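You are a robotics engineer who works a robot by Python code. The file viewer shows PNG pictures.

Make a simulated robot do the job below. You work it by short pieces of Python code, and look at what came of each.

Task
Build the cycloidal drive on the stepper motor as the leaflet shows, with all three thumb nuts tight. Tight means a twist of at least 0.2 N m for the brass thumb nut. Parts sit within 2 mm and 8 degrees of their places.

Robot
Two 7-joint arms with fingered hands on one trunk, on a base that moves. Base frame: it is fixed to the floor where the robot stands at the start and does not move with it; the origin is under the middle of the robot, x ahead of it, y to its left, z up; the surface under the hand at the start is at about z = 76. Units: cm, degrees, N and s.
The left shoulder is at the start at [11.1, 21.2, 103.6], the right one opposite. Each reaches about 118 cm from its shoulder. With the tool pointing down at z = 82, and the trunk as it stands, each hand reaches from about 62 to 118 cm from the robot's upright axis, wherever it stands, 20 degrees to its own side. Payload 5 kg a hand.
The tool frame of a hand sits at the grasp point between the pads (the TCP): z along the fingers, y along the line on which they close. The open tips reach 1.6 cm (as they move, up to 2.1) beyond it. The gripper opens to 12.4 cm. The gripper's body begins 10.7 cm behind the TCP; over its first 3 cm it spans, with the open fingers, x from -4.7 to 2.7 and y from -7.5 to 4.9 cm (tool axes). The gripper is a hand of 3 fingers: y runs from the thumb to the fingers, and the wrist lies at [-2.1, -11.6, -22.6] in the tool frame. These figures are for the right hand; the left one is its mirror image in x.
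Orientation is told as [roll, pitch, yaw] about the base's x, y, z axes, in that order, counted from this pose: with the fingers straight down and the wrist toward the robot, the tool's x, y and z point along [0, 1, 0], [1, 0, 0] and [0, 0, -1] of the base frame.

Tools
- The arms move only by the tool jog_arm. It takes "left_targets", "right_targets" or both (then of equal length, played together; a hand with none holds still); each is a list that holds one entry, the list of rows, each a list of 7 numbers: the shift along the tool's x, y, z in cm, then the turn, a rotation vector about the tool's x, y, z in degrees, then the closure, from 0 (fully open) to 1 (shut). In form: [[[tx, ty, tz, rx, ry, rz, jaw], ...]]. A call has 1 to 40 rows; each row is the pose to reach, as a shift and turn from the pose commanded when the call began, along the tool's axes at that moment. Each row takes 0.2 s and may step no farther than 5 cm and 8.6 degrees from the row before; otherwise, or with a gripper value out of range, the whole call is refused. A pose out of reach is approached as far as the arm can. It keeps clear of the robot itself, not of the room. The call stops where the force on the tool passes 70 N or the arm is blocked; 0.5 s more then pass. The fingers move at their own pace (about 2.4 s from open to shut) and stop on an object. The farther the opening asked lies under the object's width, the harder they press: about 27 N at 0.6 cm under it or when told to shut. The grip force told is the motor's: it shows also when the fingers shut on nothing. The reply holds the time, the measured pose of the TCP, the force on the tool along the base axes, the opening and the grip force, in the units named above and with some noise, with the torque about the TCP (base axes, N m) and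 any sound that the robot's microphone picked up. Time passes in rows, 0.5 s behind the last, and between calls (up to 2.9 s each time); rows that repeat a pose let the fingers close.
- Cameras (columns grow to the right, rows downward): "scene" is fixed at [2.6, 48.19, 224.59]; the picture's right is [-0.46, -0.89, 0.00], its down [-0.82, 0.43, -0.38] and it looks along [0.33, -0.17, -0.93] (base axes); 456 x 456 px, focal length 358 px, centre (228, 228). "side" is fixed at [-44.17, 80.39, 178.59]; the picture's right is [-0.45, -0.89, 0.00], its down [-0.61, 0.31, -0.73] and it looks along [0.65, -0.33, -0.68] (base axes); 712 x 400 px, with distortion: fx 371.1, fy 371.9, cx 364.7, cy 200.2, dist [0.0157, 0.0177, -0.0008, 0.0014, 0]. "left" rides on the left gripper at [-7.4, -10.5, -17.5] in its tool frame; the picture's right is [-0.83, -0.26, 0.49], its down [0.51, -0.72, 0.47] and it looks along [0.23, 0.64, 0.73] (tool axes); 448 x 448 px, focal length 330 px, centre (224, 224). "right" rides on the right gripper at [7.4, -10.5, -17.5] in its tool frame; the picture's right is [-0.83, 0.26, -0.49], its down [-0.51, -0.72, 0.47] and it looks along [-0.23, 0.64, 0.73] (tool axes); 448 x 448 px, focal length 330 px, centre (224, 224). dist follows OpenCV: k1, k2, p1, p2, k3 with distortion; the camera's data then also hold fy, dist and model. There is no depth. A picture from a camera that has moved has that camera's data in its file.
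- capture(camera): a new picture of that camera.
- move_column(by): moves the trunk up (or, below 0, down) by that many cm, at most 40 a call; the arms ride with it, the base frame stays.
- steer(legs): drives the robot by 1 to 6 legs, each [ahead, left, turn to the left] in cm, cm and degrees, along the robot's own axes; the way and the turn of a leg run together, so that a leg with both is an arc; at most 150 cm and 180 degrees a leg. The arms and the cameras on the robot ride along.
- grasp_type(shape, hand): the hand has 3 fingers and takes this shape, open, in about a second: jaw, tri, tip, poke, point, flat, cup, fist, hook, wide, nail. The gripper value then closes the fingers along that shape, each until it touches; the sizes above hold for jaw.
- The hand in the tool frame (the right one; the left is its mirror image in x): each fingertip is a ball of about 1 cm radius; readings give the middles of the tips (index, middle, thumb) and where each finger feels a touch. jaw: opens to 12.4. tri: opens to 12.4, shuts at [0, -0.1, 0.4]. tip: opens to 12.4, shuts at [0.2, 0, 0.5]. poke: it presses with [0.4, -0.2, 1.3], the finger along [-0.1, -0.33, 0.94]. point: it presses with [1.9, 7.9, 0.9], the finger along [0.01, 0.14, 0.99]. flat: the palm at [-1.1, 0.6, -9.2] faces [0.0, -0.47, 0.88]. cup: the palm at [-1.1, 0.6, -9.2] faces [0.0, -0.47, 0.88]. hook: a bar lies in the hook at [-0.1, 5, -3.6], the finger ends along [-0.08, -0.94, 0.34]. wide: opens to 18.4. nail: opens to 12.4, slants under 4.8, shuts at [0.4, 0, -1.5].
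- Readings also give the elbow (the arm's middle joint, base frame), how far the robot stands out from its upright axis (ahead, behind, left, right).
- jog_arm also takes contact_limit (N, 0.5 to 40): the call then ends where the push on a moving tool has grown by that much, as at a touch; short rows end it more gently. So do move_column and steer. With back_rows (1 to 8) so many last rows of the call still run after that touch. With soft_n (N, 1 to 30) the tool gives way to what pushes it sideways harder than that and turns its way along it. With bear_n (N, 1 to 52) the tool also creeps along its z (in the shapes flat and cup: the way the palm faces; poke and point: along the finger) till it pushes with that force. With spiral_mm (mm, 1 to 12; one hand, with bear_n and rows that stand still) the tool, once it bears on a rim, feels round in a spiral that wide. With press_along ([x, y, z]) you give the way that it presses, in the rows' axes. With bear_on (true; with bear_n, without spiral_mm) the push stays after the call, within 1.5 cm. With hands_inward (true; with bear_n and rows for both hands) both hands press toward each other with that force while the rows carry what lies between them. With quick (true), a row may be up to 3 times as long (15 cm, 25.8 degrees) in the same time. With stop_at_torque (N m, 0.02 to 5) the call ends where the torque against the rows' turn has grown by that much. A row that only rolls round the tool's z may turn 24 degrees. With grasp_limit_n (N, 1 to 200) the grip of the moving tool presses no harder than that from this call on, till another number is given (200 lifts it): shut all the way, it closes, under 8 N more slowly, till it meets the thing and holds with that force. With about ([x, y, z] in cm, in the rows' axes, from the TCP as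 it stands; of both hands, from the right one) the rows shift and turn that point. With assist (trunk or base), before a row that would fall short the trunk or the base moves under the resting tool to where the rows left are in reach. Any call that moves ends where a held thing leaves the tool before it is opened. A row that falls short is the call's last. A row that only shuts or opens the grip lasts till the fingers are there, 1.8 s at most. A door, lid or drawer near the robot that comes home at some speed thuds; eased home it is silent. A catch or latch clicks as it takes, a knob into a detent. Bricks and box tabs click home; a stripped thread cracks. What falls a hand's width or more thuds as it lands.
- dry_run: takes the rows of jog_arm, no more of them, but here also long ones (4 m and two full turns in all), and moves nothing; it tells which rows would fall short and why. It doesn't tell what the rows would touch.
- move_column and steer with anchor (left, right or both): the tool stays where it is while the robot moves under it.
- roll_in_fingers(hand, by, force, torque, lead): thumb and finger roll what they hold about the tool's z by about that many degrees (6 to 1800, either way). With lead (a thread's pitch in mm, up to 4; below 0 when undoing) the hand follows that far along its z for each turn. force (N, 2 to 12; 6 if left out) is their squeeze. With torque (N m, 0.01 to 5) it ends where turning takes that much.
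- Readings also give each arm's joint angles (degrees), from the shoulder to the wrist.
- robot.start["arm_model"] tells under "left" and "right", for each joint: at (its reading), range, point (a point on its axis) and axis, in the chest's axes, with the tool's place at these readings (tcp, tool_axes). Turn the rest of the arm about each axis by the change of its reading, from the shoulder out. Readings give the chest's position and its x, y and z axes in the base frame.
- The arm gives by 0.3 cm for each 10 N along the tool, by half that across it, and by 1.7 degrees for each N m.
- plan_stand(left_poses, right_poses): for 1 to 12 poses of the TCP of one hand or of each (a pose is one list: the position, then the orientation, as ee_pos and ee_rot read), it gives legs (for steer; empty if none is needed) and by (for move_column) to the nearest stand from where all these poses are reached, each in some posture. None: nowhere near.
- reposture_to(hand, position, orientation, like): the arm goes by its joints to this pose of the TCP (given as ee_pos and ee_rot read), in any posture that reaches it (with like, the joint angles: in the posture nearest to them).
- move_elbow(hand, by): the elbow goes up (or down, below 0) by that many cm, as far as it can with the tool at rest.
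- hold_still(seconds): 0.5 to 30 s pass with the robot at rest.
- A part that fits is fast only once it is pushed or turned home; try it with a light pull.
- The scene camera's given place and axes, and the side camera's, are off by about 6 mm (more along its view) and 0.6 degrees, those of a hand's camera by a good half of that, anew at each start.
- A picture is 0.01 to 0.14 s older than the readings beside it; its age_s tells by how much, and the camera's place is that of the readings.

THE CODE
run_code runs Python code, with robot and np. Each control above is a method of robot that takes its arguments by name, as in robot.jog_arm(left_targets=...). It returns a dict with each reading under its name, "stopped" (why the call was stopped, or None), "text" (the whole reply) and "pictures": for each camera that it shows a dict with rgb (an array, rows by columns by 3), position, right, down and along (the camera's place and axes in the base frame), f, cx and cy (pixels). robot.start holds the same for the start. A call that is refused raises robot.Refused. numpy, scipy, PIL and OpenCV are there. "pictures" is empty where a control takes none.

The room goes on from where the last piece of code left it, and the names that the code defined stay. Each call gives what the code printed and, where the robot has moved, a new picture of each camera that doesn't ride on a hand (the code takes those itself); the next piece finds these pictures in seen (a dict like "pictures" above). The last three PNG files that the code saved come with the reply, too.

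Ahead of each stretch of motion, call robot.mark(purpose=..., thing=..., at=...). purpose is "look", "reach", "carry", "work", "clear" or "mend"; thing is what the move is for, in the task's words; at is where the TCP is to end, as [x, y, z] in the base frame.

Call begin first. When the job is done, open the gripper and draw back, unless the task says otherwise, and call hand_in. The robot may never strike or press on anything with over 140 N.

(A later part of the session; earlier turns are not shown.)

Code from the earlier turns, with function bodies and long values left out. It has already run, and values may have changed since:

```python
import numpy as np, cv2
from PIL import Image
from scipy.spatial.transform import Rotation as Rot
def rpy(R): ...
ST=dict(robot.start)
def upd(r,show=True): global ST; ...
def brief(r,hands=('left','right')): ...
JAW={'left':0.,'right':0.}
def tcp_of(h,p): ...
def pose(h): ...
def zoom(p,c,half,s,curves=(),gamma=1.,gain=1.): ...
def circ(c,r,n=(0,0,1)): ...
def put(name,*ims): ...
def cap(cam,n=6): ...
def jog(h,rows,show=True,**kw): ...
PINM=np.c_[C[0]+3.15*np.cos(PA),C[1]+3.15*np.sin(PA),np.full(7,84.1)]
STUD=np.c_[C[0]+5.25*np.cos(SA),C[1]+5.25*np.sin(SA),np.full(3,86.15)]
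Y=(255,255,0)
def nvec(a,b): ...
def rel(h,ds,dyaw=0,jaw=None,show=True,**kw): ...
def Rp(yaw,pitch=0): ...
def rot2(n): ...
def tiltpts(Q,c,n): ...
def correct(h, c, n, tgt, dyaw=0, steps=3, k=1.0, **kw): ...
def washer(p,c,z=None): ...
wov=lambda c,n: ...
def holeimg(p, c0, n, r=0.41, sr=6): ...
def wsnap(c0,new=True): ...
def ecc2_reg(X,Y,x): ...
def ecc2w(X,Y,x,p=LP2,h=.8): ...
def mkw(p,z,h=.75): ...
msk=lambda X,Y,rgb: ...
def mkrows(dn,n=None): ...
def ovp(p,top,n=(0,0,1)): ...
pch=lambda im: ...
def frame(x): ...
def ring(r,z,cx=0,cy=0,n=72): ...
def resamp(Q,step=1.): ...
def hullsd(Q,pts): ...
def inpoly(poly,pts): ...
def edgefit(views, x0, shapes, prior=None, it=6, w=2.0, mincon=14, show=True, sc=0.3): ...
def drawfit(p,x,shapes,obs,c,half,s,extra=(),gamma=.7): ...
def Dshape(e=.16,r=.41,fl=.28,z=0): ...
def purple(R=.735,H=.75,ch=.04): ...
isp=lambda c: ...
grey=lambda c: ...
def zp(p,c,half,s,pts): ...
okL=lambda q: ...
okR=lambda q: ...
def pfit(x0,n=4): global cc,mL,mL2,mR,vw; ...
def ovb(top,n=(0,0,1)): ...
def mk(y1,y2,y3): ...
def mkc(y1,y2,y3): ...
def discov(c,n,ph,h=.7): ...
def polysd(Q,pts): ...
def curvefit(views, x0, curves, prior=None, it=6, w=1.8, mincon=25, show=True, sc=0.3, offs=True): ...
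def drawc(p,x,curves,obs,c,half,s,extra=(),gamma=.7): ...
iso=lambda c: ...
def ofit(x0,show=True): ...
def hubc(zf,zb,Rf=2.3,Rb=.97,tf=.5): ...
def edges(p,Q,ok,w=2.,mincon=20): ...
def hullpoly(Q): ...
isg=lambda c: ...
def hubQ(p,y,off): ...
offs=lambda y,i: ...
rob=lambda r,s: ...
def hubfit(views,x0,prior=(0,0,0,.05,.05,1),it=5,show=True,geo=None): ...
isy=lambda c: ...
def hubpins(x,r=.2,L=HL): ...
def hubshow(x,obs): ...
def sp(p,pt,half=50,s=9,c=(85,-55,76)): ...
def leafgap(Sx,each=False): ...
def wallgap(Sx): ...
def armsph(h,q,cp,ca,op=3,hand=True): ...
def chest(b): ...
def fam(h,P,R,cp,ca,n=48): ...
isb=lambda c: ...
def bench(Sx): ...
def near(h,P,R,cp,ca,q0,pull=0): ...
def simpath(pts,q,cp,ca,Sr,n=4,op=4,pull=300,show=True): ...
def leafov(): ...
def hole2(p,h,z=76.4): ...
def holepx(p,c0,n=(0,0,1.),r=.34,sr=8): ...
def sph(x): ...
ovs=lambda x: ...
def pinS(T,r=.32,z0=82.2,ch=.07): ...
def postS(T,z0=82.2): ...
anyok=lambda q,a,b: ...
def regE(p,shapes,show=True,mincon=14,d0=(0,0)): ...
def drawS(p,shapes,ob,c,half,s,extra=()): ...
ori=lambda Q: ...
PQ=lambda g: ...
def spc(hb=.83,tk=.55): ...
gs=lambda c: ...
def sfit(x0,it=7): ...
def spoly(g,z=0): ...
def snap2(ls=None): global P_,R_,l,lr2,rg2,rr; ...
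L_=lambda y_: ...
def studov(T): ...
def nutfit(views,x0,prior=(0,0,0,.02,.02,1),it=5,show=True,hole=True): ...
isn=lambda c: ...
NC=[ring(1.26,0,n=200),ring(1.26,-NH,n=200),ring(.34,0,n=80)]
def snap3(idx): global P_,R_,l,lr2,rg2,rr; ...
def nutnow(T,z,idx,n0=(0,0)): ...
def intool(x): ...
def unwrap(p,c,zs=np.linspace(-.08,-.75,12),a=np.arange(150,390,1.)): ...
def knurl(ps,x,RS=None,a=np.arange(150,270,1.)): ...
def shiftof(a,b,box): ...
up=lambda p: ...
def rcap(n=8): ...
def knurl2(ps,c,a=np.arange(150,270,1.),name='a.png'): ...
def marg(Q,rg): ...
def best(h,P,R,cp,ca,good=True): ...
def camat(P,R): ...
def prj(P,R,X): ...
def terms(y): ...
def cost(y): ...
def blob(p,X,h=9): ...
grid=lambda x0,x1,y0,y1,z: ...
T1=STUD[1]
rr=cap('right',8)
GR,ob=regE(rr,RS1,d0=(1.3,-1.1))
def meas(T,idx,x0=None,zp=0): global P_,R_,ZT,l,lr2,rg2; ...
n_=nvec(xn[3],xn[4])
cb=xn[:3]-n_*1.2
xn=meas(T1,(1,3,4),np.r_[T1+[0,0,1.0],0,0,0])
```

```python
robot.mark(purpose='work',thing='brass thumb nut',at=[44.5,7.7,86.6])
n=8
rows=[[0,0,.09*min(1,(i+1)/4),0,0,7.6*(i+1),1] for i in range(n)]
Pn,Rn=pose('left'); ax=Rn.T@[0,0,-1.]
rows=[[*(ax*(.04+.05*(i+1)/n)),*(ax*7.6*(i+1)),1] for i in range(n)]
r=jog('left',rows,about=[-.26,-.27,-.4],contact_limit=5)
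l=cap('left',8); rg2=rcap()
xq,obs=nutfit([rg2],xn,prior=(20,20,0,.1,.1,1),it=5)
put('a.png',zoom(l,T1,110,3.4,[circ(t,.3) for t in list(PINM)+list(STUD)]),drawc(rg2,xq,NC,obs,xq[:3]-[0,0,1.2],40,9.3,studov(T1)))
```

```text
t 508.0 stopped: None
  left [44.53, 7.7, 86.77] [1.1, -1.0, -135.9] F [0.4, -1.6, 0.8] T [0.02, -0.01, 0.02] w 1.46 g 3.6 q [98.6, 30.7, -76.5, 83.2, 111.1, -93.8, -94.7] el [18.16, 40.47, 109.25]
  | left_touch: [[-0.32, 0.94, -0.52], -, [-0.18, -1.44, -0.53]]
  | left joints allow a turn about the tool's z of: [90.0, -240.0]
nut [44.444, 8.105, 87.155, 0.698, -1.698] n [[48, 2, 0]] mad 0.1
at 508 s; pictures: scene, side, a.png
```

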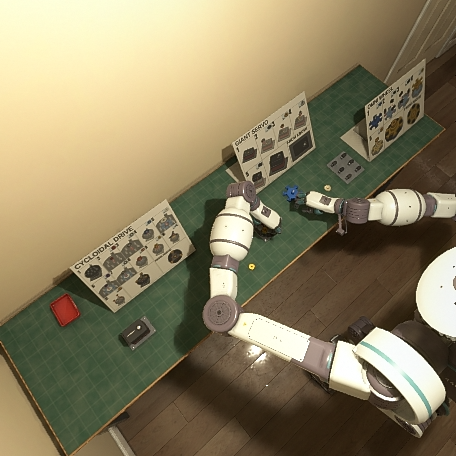

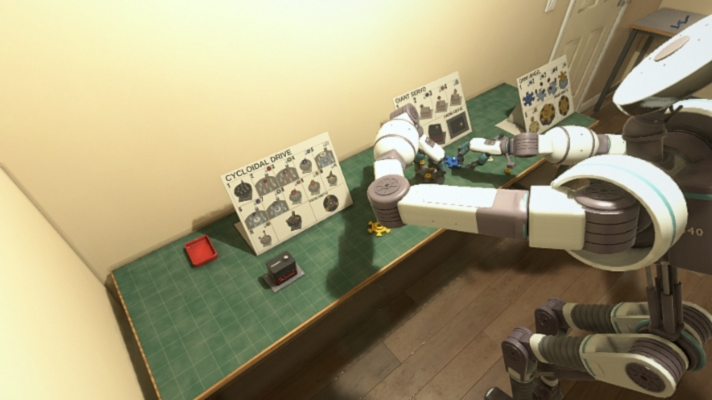

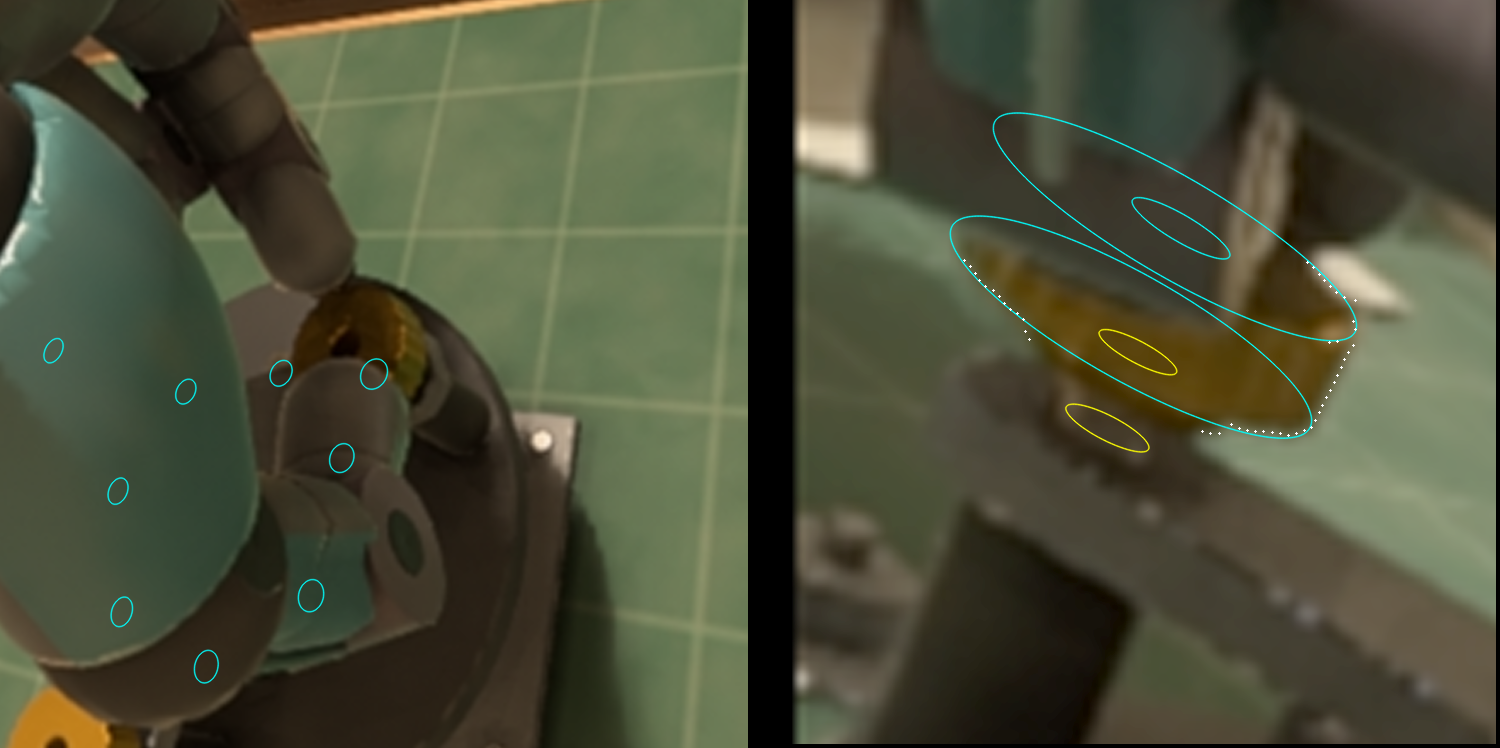

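```python
Pn,Rn=pose('left'); Rt=Rp(-137)
Pt=Pn+Rn@np.array([-.26,-.25,0])-Rt@np.array([-.1,-.05,0])+[0,0,.5]
r=jog('left',[[0,0,0,0,0,0,.68]],show=False)
robot.mark(purpose='reach',thing='brass thumb nut',at=Pt.round(1).tolist())
r=robot.grasp_type(shape='tip',hand='left'); upd(r,False); JAW['left']=0.; brief(r,['left'])
rg2=rcap(); xq,obs=nutfit([rg2],np.r_[xn[:2],87.12,0,0,0],prior=(20,20,0,.1,.1,1),it=6); ro=rg2; oo=obs
rv=Rot.from_matrix(Rn.T@Rt).as_rotvec(degrees=True); dp=Rn.T@(Pt-Pn)
r=jog('left',[[*(dp*s_),*(rv*s_),j_] for s_,j_ in((.4,.1),(.8,.2),(1,.3),(1,.72))],grasp_limit_n=6)
l=cap('left',8); P_,R_=tcp_of('left',l); rg2=rcap()
xl,obs=nutfit([l],np.r_[xn[:2],xq[2],0,0,0],prior=(0,0,30,1,1,1),it=6)
print(P_,rpy(R_),'in tool',(R_.T@(xl[:3]-P_)).round(2),r['left_fingertips'])
put('a.png',drawc(l,xl,NC,obs,xl[:3],60,6),drawc(ro,xq,NC,oo,xq[:3]-[0,0,1.2],36,10,studov(T1)))
```

```text
t 510.2 stopped: None
  left [44.54, 7.72, 86.73] [1.6, -0.8, -135.9] F [-0.3, -0.8, 0.8] T [0.0, -0.02, 0.0] w 11.17 g 0.0 q [98.5, 30.9, -76.4, 83.6, 110.8, -93.4, -94.7] el [18.09, 40.58, 109.09]
nut [44.45, 8.1, 87.104, -2.432, -0.343] n [[53, 5, 0]] mad 0.24
t 515.7 stopped: None
  left [44.49, 7.94, 87.09] [0.1, 0.1, -137.0] F [0.3, -0.5, 0.3] T [0.01, -0.03, -0.01] w 3.57 g 0.1 q [99.3, 30.3, -76.9, 83.2, 110.4, -94.9, -94.7] el [18.23, 40.41, 109.54]
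  | left joints allow a turn about the tool's z of: [90.0, -240.0]
nut [44.365, 7.824, 87.107, 0.033, 0.205] n [[99, 34, 5]] mad 0.23
[44.49716704  7.77072098 87.14724812] [ 2.49672214e-01  8.28466828e-02 -1.37049282e+02] in tool [-0.13  0.06  0.04] [[-0.16, 2.58, 0.49], [1.33, -0.44, -5.64], [-0.04, -2.91, 0.3]]
at 516 s; pictures: scene, side, a.png
```

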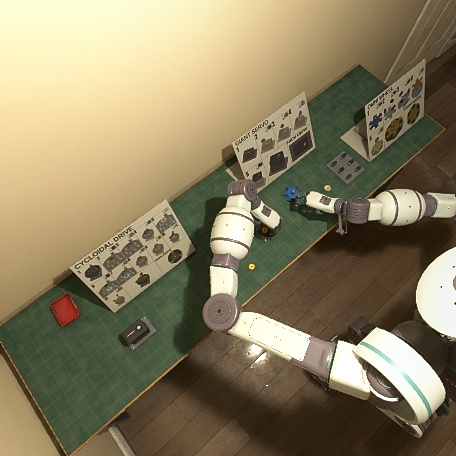

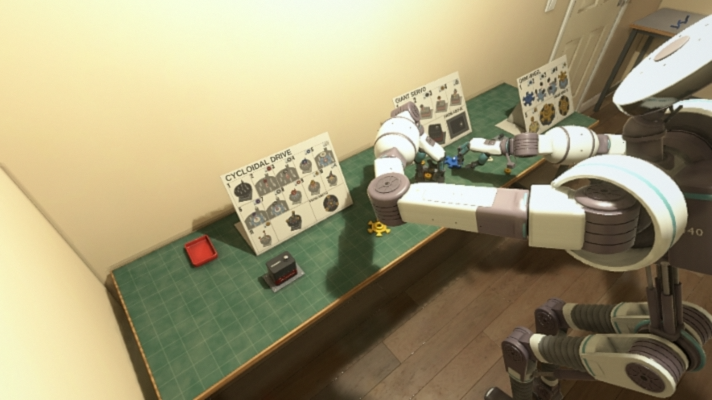

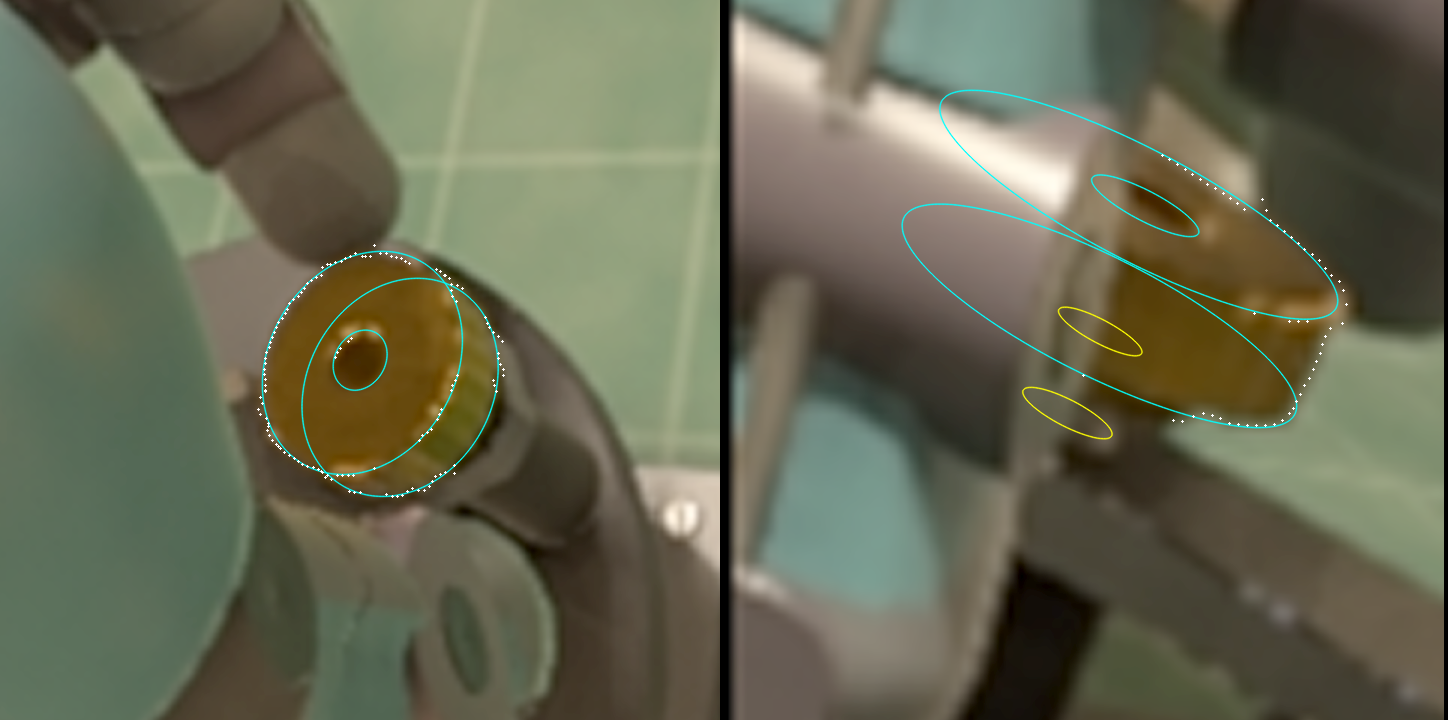

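```python
robot.mark(purpose='work',thing='brass thumb nut',at=[44.5,7.9,86.7])
r=robot.roll_in_fingers(hand='left',by=720,force=6,lead=1.5); upd(r,False); brief(r,['left']); print(r['left_fingertips'])
l=cap('left',8); P_,R_=tcp_of('left',l); rg2=rcap()
xq,oo=nutfit([rg2],np.r_[xn[:2],86.82,0,0,0],prior=(20,20,0,1,1,1),it=6)
xl,obs=nutfit([l],np.r_[xl[:2],xq[2],0,0,0],prior=(0,0,30,1,1,1),it=6)
print(P_,rpy(R_),'in tool',(R_.T@(xl[:3]-P_)).round(2))
put('a.png',drawc(l,xl,NC,obs,xl[:3],60,6),drawc(rg2,xq,NC,oo,xq[:3]-[0,0,1.2],36,10,studov(T1)))
```

```text
t 556.0 stopped: None
  left [44.47, 7.99, 86.92] [0.2, 0.1, -137.0] F [-0.3, 0.1, 1.1] T [0.04, -0.03, -0.01] w 3.13 g 0.0 q [99.1, 30.3, -76.9, 83.2, 110.3, -94.8, -94.8] el [18.55, 40.22, 109.69]
  | left_mean force: [0.31, -0.03, 0.12]
  | right_mean force: [-0.04, 0.05, -0.04]
  | fingers rolled: 717.0
  | strokes: 19
[[-0.37, 2.36, 0.45], [1.25, -0.38, -6.05], [-0.04, -2.5, 0.27]]
nut [44.469, 8.085, 86.816, -0.038, -0.139] n [[24, 7, 0]] mad 0.14
nut [44.397, 7.969, 86.813, -0.44, -0.237] n [[101, 14, 5]] mad 0.22
[44.48906086  7.85077798 86.8197579 ] [ 3.30154392e-01  1.26683521e-01 -1.37024741e+02] in tool [-0.15 -0.01  0.01]
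at 556 s; pictures: scene, side, a.png
```

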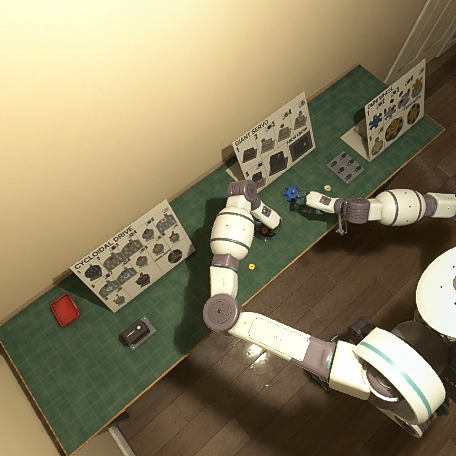

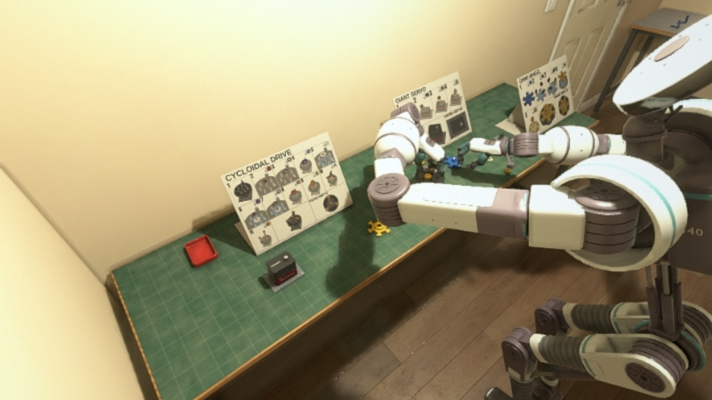

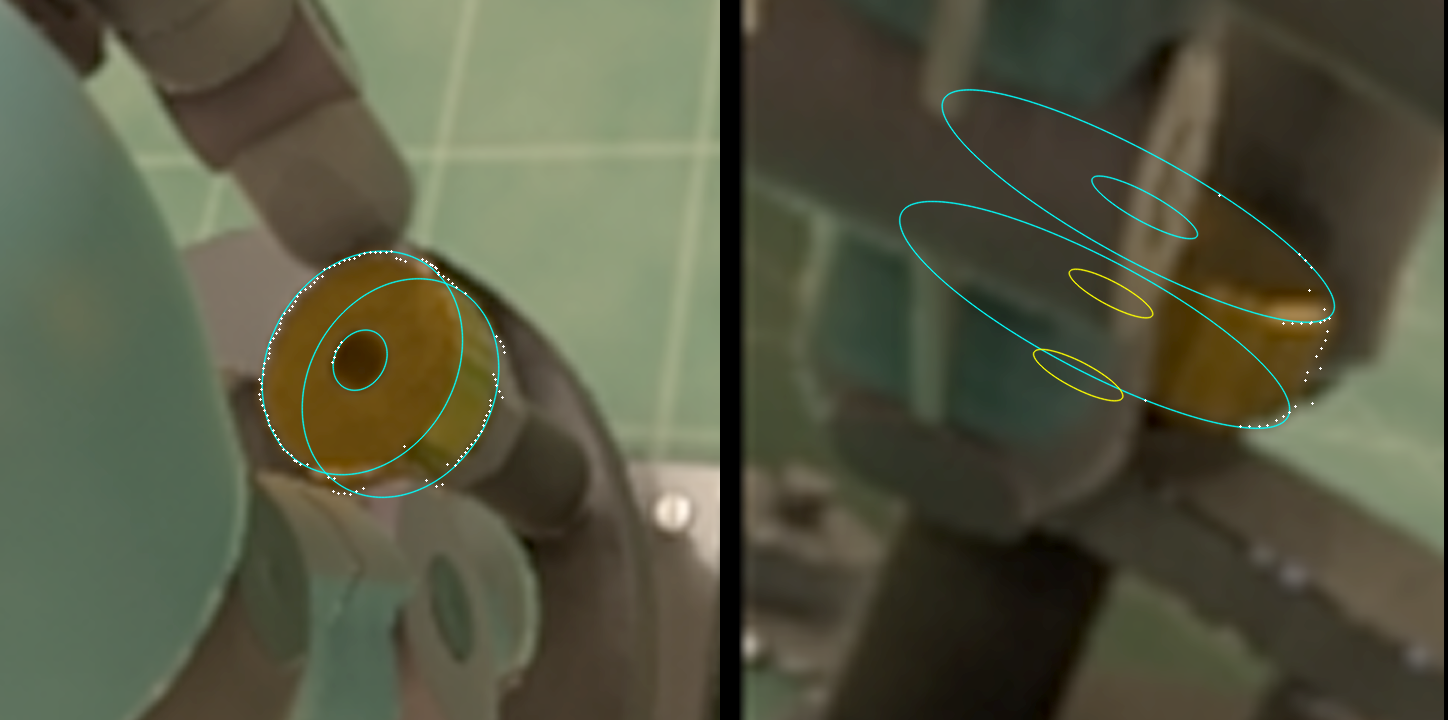

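```python
r=robot.roll_in_fingers(hand='left',by=450,force=10,lead=1.3); upd(r,False); brief(r,['left']); print(r['left_fingertips'])
l=cap('left',8); P_,R_=tcp_of('left',l); rg2=rcap()
xq,oo=nutfit([rg2],np.r_[xn[:2],86.68,0,0,0],prior=(20,20,0,1,1,1),it=6)
xl,obs=nutfit([l],np.r_[xl[:2],xq[2],0,0,0],prior=(0,0,30,1,1,1),it=6)
print(P_,rpy(R_),'in tool',(R_.T@(xl[:3]-P_)).round(2))
put('a.png',drawc(l,xl,NC,obs,xl[:3],60,6),drawc(rg2,xq,NC,oo,xq[:3]-[0,0,1.2],36,10,studov(T1)))
```

```text
t 608.4 stopped: None
  left [44.25, 8.1, 86.64] [-0.1, 0.4, -178.8] F [0.7, 0.0, 0.0] T [0.01, 0.02, 0.0] w 3.25 g 0.1 q [100.7, 22.8, -79.3, 80.0, 101.9, -115.1, -127.2] el [21.96, 34.88, 109.81]
  | left_mean force: [-0.34, 2.93, -0.39]
  | right_mean force: [-0.01, -0.03, -0.14]
  | fingers rolled: 450.0
  | strokes: 10
[[-0.22, 2.48, 0.55], [1.36, -0.46, -5.67], [-0.03, -2.68, 0.3]]
nut [44.489, 8.073, 86.773, 0.147, 0.671] n [[79, 46, 23]] mad 0.15
nut [44.376, 7.91, 86.763, -0.166, -0.381] n [[112, 10, 5]] mad 0.21
[44.22786981  8.01396889 86.69236712] [-3.98993367e-02  4.53084909e-01 -1.78783995e+02] in tool [ 0.11 -0.15 -0.07]
at 608 s; pictures: scene, side, a.png
```

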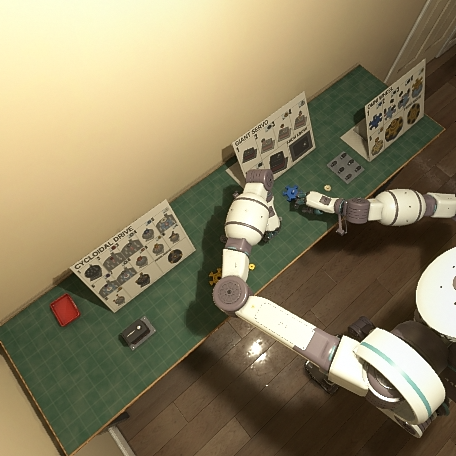

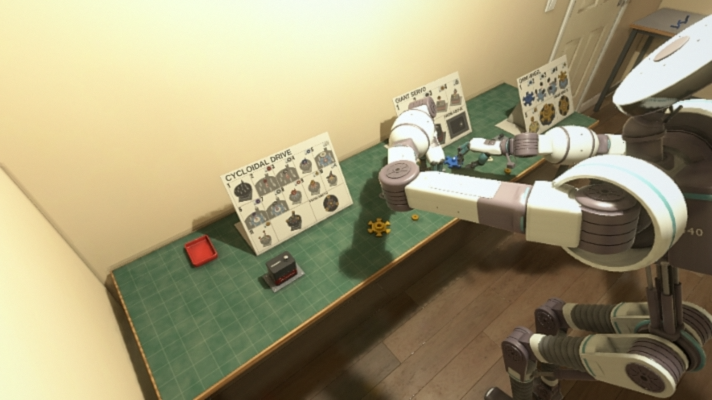

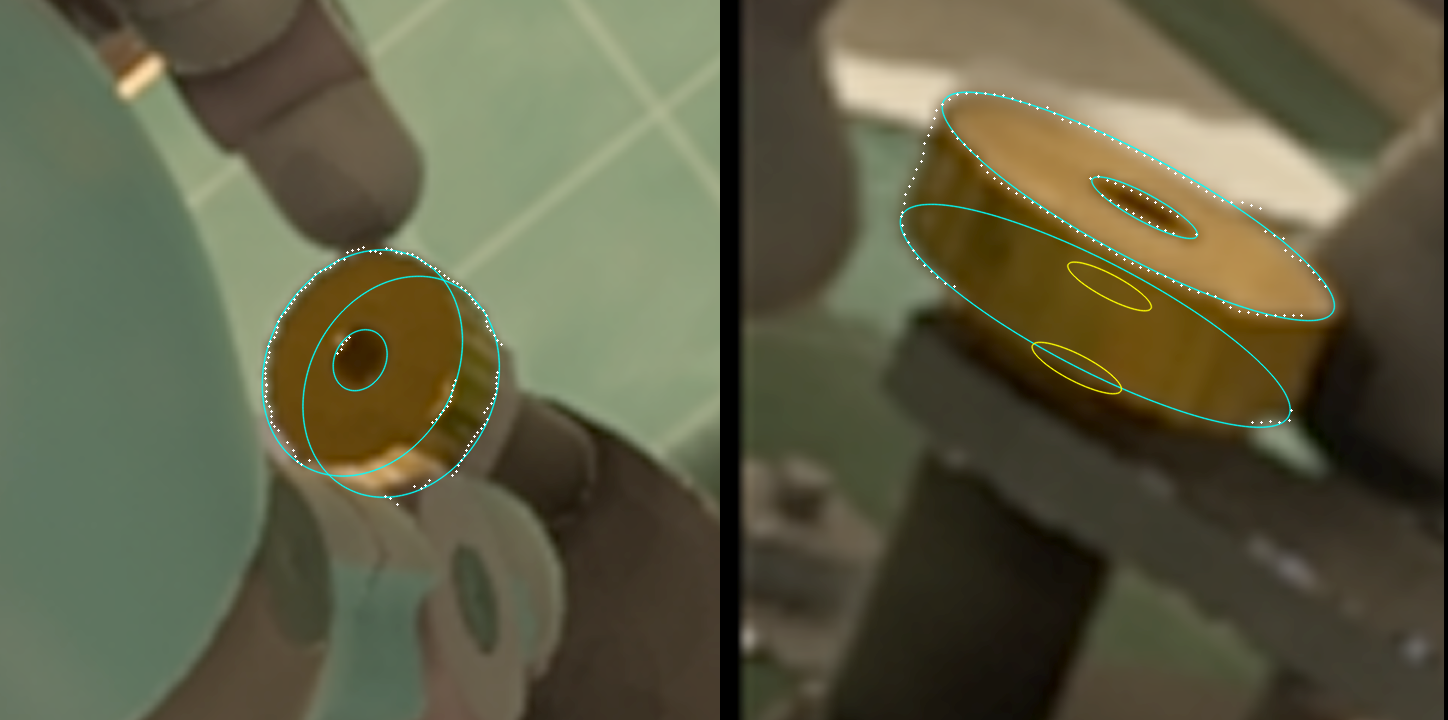

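```python
g_=dict(GR); g_['rgb']=rr['rgb']
x1,o1=nutfit([g_],np.r_[53.235,5.355,86.68,0,0,0],prior=(20,20,0,1,1,1),it=6)
x1b,o1b=nutfit([g_],np.r_[STUD[0][:2],86.68,0,0,0],prior=(20,20,0,1,1,1),it=6)
print(shiftof(rr,rg2,(20,130,140,250)))
big=rcap(24)
put('a.png',zoom(big,T1+[0,0,-.3],30,12.5,gamma=.55),zoom(g_,STUD[0]+[0,0,-.3],24,15.6,gamma=.55))
put('b.png',zoom(big,T1+[0,0,-.3],30,12.5,[(circ([*T1[:2],85.5],.8),Y),circ([*T1[:2],xq[2]-1.2],.8)],gamma=.55),zoom(g_,STUD[0]+[0,0,-.3],24,15.6,[(circ([*x1[:2],85.5],.8),Y),circ([*x1[:2],x1[2]-1.2],.8)],gamma=.55))
```

```text
nut [53.203, 5.399, 86.683, 0.002, -0.219] n [[66, 22, 2]] mad 0.14
nut [53.141, 5.366, 86.702, 0.02, -0.13] n [[66, 22, 2]] mad 0.17
[-0.17 -0.2 ]
at 608 s; pictures: a.png, b.png
```

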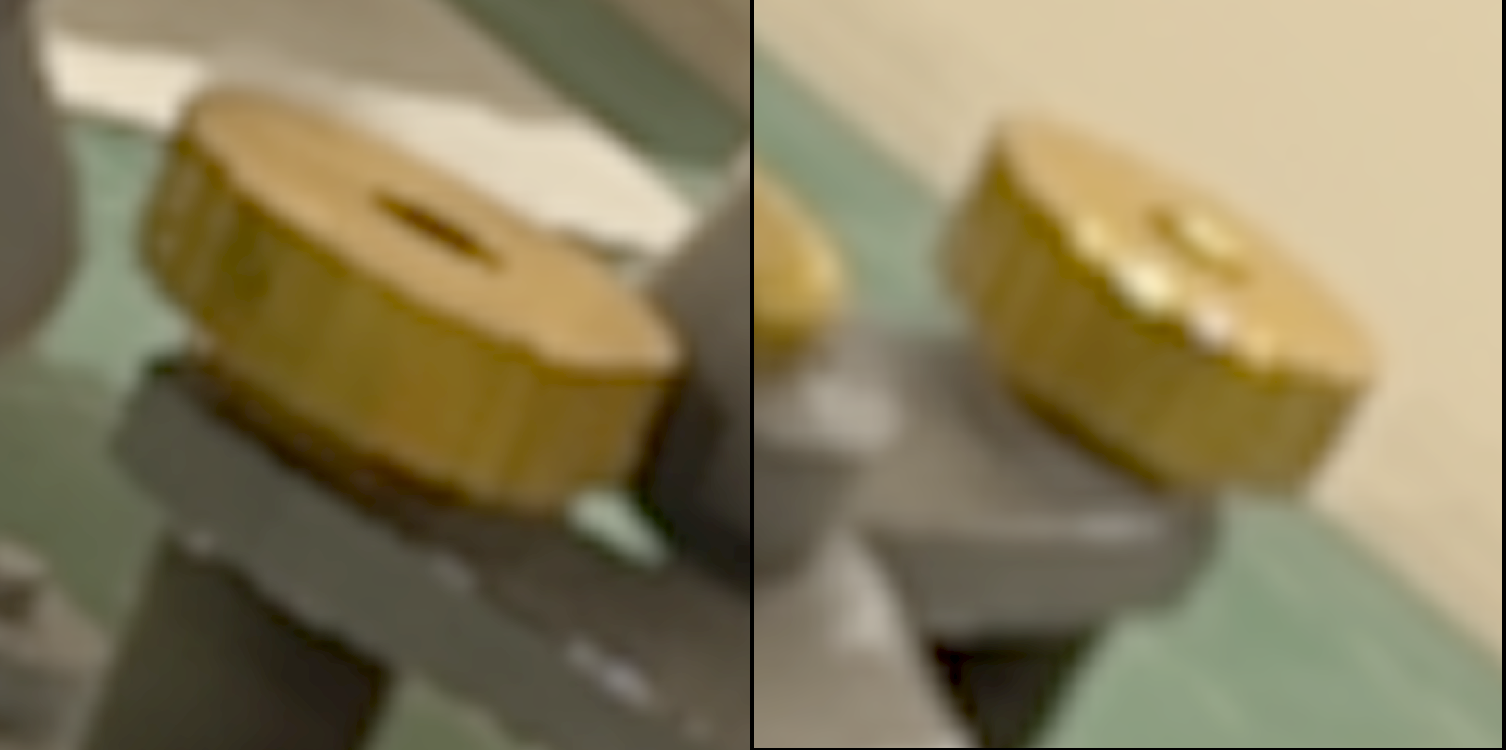

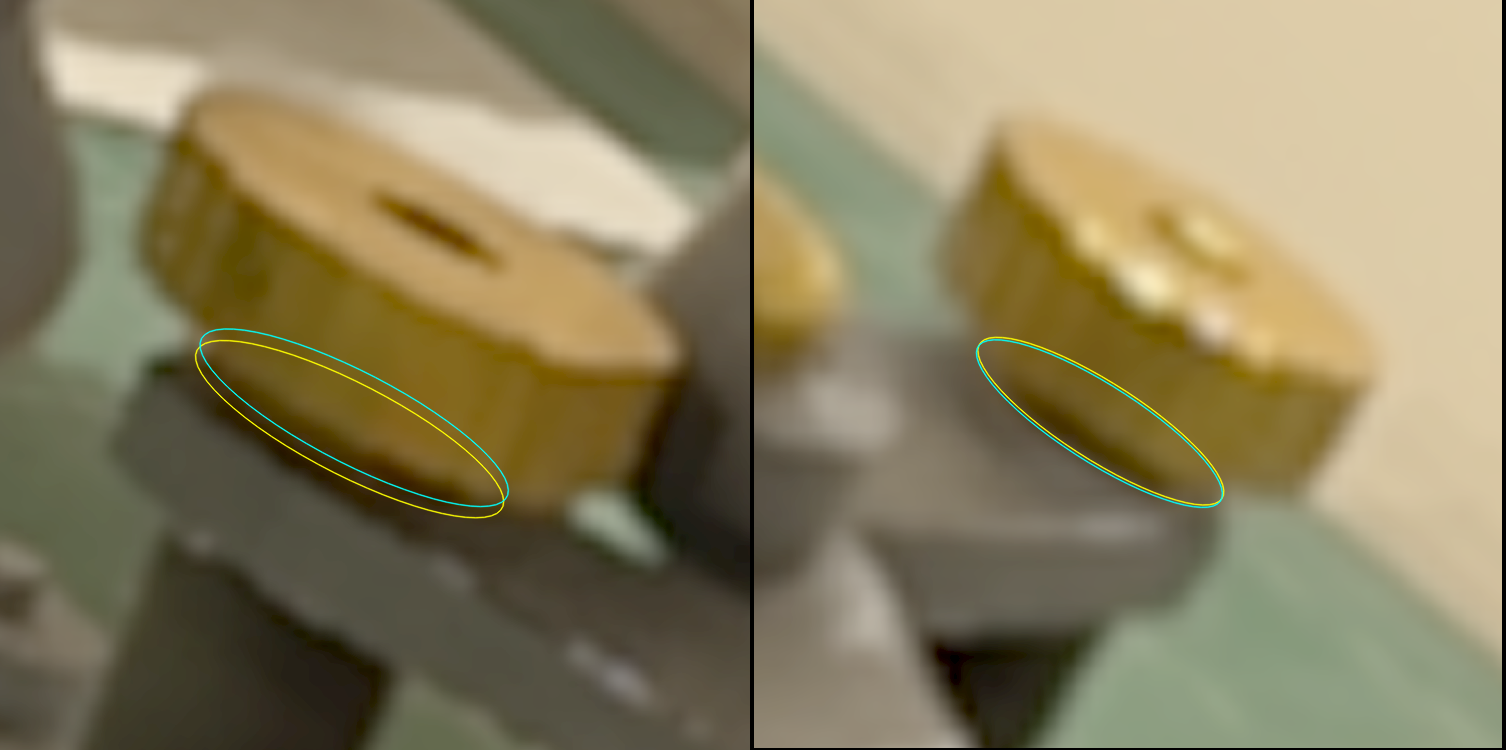

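```python
JAW['left']=0.73
def recentre(xl_tool,dyaw,tgt=(-.1,-.1,.05),j=.735,first=None):
    # rows that turn the tool back about the nut and bring the tool point tgt onto it
    d=np.array(xl_tool)-np.array(tgt); n=max(2,int(np.ceil(abs(dyaw)/8.)))
    Pn,Rn=pose('left'); ax=Rn.T@[0,0,-1.]
    rows=([[0,0,0,0,0,0,j]] if first else [])+[[*(d*min(1,(i+1)/min(n,3))),*(ax*-dyaw*(i+1)/n),j] for i in range(n)]
    return jog('left',rows,about=list(tgt))
def see(z,T,xy=None):
    global l,P_,R_,rg2,xl
    l=cap('left',8); P_,R_=tcp_of('left',l); rg2=rcap()
    xl,obs=nutfit([l],np.r_[(P_+R_@np.array([-.1,-.1,0]))[:2] if xy is None else xy,z,0,0,0],prior=(0,0,30,1,1,1),it=7)
    t=R_.T@(xl[:3]-P_); print(P_.round(2),rpy(R_).round(1),'in tool',t.round(2),ST['left_fingertips'])
    put('a.png',drawc(l,xl,NC,obs,xl[:3],60,6),zoom(rg2,T,40,9,gamma=.7)); return t
robot.mark(purpose='reach',thing='brass thumb nut',at=[44.5,7.9,86.8])
r=recentre([.11,-.15,-.05],56,j=.72)
t=see(86.74,T1)
```

```text
t 610.3 stopped: None
  left [44.42, 7.9, 86.84] [-0.2, 0.5, -122.9] F [-0.2, 0.2, 0.2] T [0.02, -0.01, -0.03] w 3.54 g 0.1 q [99.7, 33.7, -78.7, 86.4, 111.2, -85.5, -83.5] el [17.11, 42.6, 110.59]
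  | left joints allow a turn about the tool's z of: [110.0, -230.0]
nut [44.357, 8.038, 86.737, 0.225, -0.579] n [[99, 66, 25]] mad 0.22
[44.39  7.85 86.79] [  -0.3    0.4 -122.8] in tool [-0.13 -0.14  0.06] [[-0.04, 2.73, 0.55], [1.36, -0.46, -5.67], [0.03, -2.82, 0.32]]
at 610 s; pictures: scene, side, a.png
```

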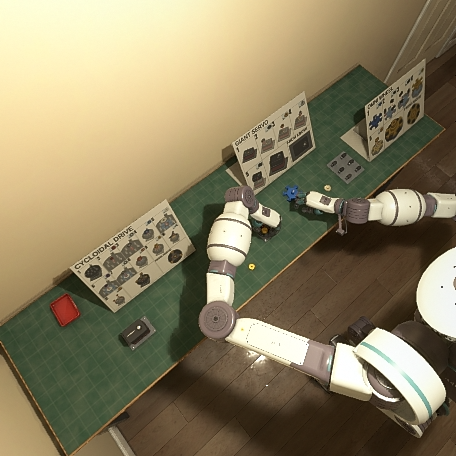

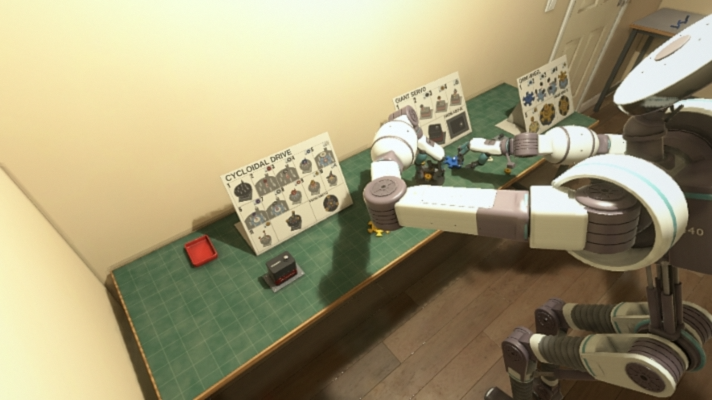

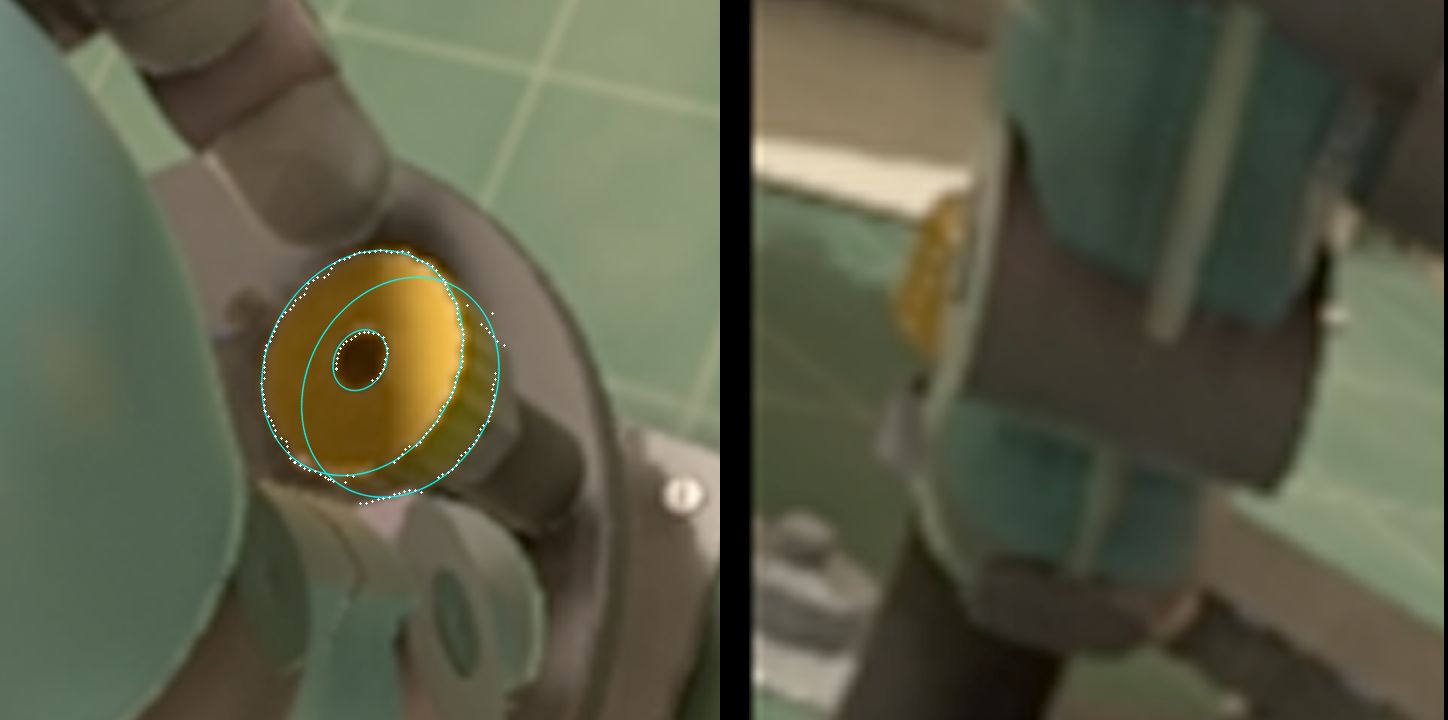

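```python
def lknurl(ps,cs,name='b.png'):
    # knurl of the nut as the left camera sees it, unwrapped in world angles
    ims=[]
    for p,c in zip(ps,cs):
        a0=np.degrees(np.arctan2(*(np.array(p['position'])-c[:3])[1::-1])); 
        ims.append(cv2.resize(np.clip(unwrap(p,c[:3],np.linspace(.05,-.8,16),np.arange(KA-60,KA+60,1.))*2.0,0,255).astype(np.uint8),None,fx=10,fy=8,interpolation=cv2.INTER_CUBIC))
    Image.fromarray(np.vstack(ims)).save(name)
robot.mark(purpose='work',thing='brass thumb nut',at=[44.4,7.9,86.8])
r=jog('left',[[0,0,0,0,0,0,1]]*2,grasp_limit_n=20); print(r['left_fingertips'])
if r['left_gripper_force']>14 and np.hypot(*r['left_contact_force'][:2])<6:
    for k in range(2):
        r=jog('left',[[0,0,0,0,0,2.8*(i+1),1] for i in range(5)],stop_at_torque=0.28 if k==0 else max(.08,.3-r['left_ft_torque'][2]),about=[-0.12,-0.12,0.4]); print(r['left_fingertips'])
        if r['stopped']: break
```

```text
t 612.0 stopped: None
  left [44.41, 7.95, 86.8] [-0.2, 0.3, -123.0] F [-0.3, 0.4, 0.3] T [0.02, -0.04, -0.01] w 1.97 g 19.9 q [99.6, 33.7, -78.6, 86.4, 111.3, -85.6, -83.8] el [16.81, 42.66, 110.28]
  | left_mean force: [0.19, 0.2, 0.18]
  | left_touch: [[-0.09, 1.11, 0.53], -, [-0.12, -1.29, 0.33]]
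  | right_mean force: [0.08, 0.05, -0.01]
  | left joints allow a turn about the tool's z of: [110.0, -230.0]
[[-0.25, 1.79, 0.48], [1.19, -0.42, -6.62], [-0.02, -2.1, 0.27]]
t 613.4 stopped: None
  left [44.46, 7.87, 86.82] [-0.2, 0.3, -136.3] F [3.3, -2.3, 0.5] T [-0.03, -0.03, 0.17] w 1.96 g 20.2 q [100.3, 30.5, -79.1, 83.2, 111.3, -93.4, -94.4] el [18.54, 40.45, 110.43]
  | left_touch: [[-0.29, 1.09, 0.48], -, [-0.17, -1.34, 0.26]]
  | left joints allow a turn about the tool's z of: [90.0, -240.0]
[[-0.25, 1.79, 0.48], [1.37, -0.33, -6.98], [-0.17, -2.1, 0.3]]
t 615.1 stopped: None
  left [44.38, 8.05, 86.78] [-0.2, 0.4, -150.3] F [-1.6, 1.8, 2.0] T [-0.01, -0.01, 0.19] w 1.91 g 20.4 q [101.1, 27.6, -80.0, 80.9, 110.0, -101.0, -105.5] el [20.2, 38.53, 110.98]
  | left_touch: [[-0.21, 1.21, 0.5], -, [-0.2, -1.27, 0.27]]
  | left joints allow a turn about the tool's z of: [80.0, -250.0]
[[-0.25, 1.79, 0.48], [1.29, -0.23, -7.13], [-0.36, -2.04, 0.27]]
at 615 s; pictures: scene, side
```

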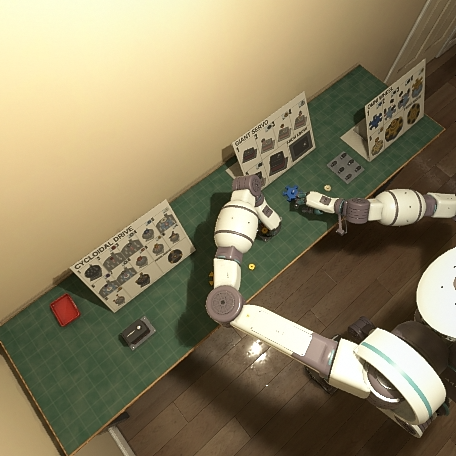

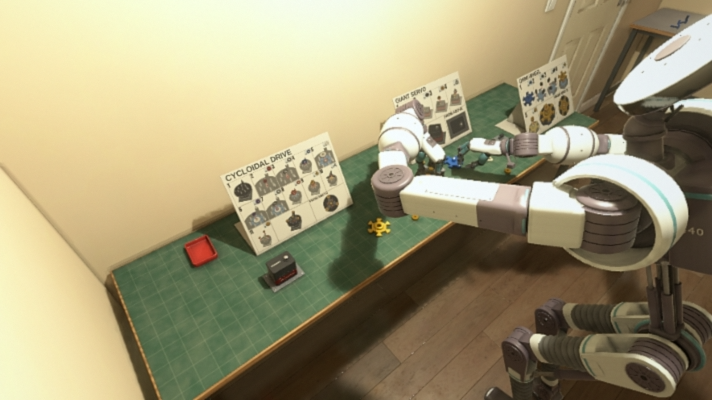

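```python
r=recentre([-.12,-.12,.05],25,tgt=(-.12,-.12,.05),j=.735,first=True)
t=see(86.74,T1); la,xa=l,xl.copy()
```

```text
t 617.6 stopped: None
  left [44.47, 7.84, 86.94] [-0.1, 0.2, -125.7] F [0.2, 0.5, -0.1] T [0.02, 0.02, 0.03] w 3.17 g 0.0 q [99.4, 32.9, -77.6, 85.9, 110.9, -87.9, -85.5] el [17.2, 41.95, 109.98]
  | left joints allow a turn about the tool's z of: [100.0, -230.0]
nut [44.433, 7.893, 86.742, -0.357, -0.348] n [[97, 55, 13]] mad 0.25
[44.43  7.75 87.03] [-1.000e-01  4.000e-01 -1.258e+02] in tool [-0.08 -0.12  0.28] [[-0.2, 2.59, 0.44], [1.31, -0.43, -5.71], [0.0, -2.8, 0.42]]
at 618 s; pictures: scene, side, a.png
```

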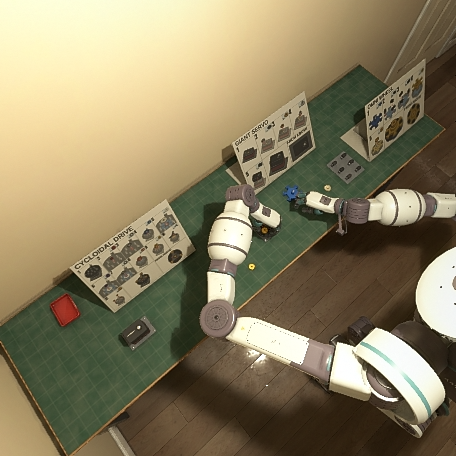

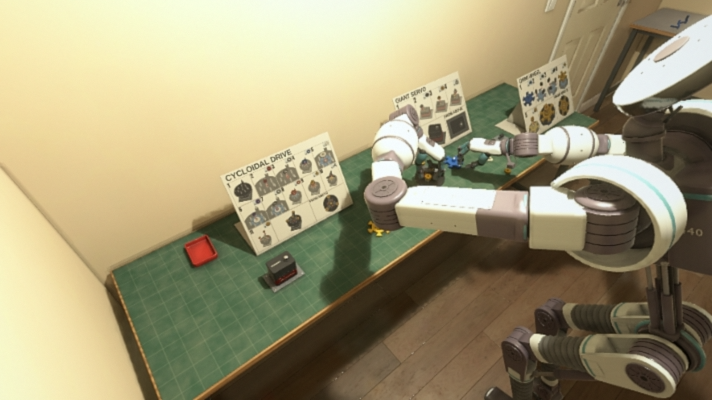

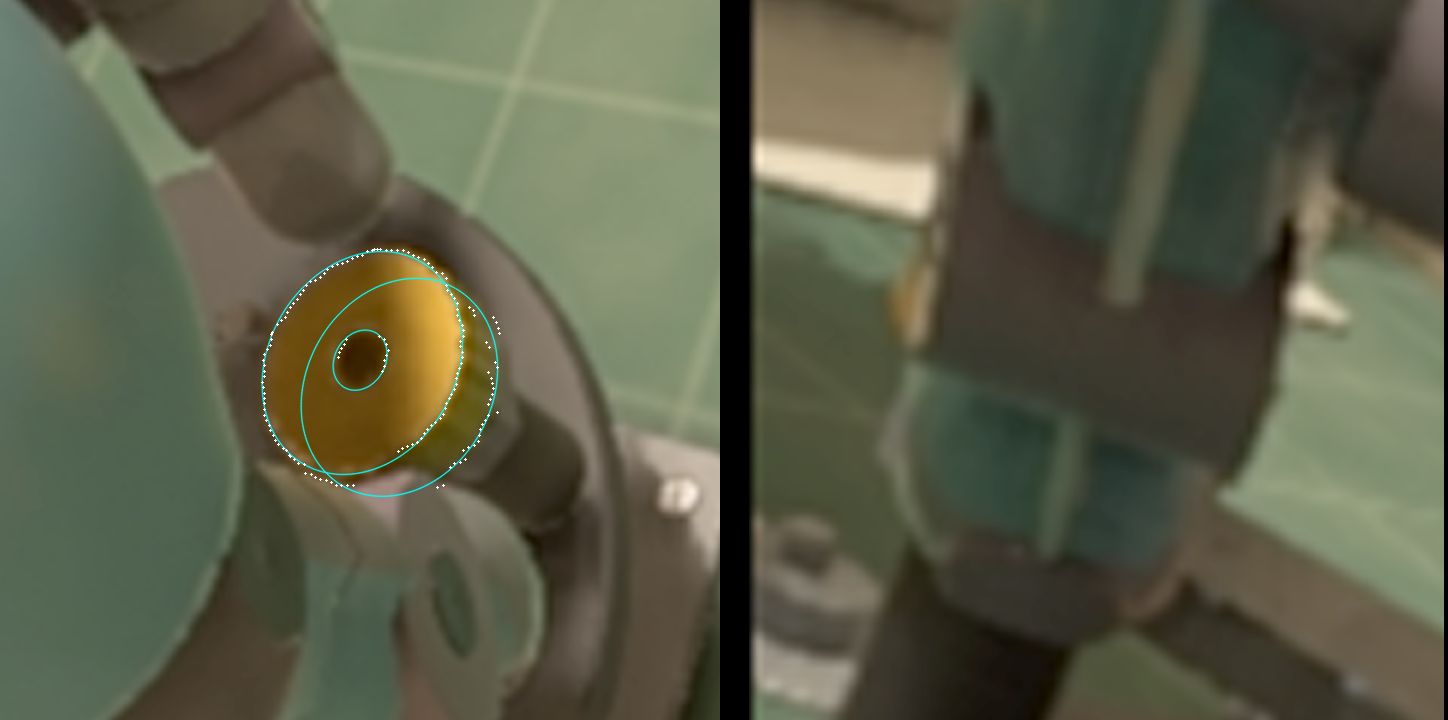

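```python
def stroke(lim,steps,ab=(-.14,-.15,.4)):
    r=jog('left',[[0,0,0,0,0,0,1]]*2,grasp_limit_n=lim); print(r['left_fingertips']); out=[]
    if r['left_gripper_force']<.7*lim or np.hypot(*r['left_contact_force'][:2])>7: return out
    for a_,n in steps:
        r=jog('left',[[0,0,0,0,0,a_*(i+1)/n,1] for i in range(n)],stop_at_torque=max(.1,.34-max(0,r['left_ft_torque'][2])),about=list(ab)); print(r['left_fingertips'])
        out.append(r['left_ft_torque'][2])
        if r['stopped'] or np.hypot(*r['left_contact_force'][:2])>10: break
    return out
print(stroke(25.5,[(14,6),(6,3),(5,3)]))
t=see(86.74,T1)
```

```text
t 619.3 stopped: None
  left [44.42, 7.99, 86.8] [-0.2, 0.2, -125.6] F [-0.4, 2.1, -0.2] T [-0.02, 0.02, 0.02] w 1.62 g 26.3 q [99.4, 33.0, -77.6, 85.9, 110.8, -87.9, -85.5] el [17.0, 41.88, 109.84]
  | left_mean force: [0.67, 0.27, 0.11]
  | left_touch: [[-0.25, 1.11, 0.47], -, [0.03, -1.3, 0.18]]
  | right_mean force: [0.05, 0.07, -0.01]
  | left joints allow a turn about the tool's z of: [100.0, -230.0]
[[-0.26, 1.75, 0.58], [1.33, -0.42, -6.7], [0.16, -2.11, 0.37]]
t 620.9 stopped: None
  left [44.52, 7.86, 86.81] [-0.4, 0.5, -139.6] F [3.0, -0.3, 0.8] T [-0.04, -0.01, 0.18] w 1.65 g 25.3 q [100.6, 29.6, -79.1, 82.6, 110.9, -95.4, -96.7] el [19.01, 39.9, 110.13]
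  | left_touch: [[-0.31, 1.05, 0.49], -, [-0.24, -1.34, 0.38]]
  | left joints allow a turn about the tool's z of: [90.0, -240.0]
[[-0.26, 1.75, 0.58], [1.32, -0.32, -7.04], [-0.43, -2.15, 0.4]]
t 622.0 stopped: None
  left [44.54, 7.75, 86.9] [-0.4, 0.0, -145.2] F [5.5, -2.9, 0.7] T [-0.04, 0.02, 0.16] w 1.67 g 25.5 q [100.9, 28.2, -79.4, 81.2, 110.8, -98.6, -101.3] el [19.52, 38.83, 110.54]
  | left_touch: [[-0.29, 1.12, 0.5], -, [-0.34, -1.36, 0.31]]
  | left joints allow a turn about the tool's z of: [80.0, -250.0]
[[-0.26, 1.75, 0.58], [1.32, -0.32, -7.04], [-0.11, -2.0, 0.28]]
t 623.0 stopped: None
  left [44.52, 7.7, 86.87] [-0.1, 0.2, -150.4] F [4.8, -3.6, 1.0] T [-0.05, 0.02, 0.2] w 1.69 g 24.8 q [101.7, 27.4, -80.6, 80.8, 110.6, -100.6, -105.5] el [20.23, 38.46, 110.97]
  | left_touch: [[-0.44, 1.05, 0.52], -, [-0.15, -1.28, 0.31]]
  | left joints allow a turn about the tool's z of: [80.0, -250.0]
[[-0.26, 1.75, 0.58], [1.32, -0.32, -7.04], [-0.11, -2.0, 0.28]]
[0.18, 0.16, 0.2]
nut [44.395, 7.866, 86.739, 0.074, -0.012] n [[90, 3, 0]] mad 0.24
[44.56  7.59 86.96] [-1.000e-01  3.000e-01 -1.505e+02] in tool [-0.32  0.01  0.22] [[-0.26, 1.75, 0.58], [1.32, -0.32, -7.04], [-0.11, -2.0, 0.28]]
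at 623 s; pictures: scene, side, a.png
```

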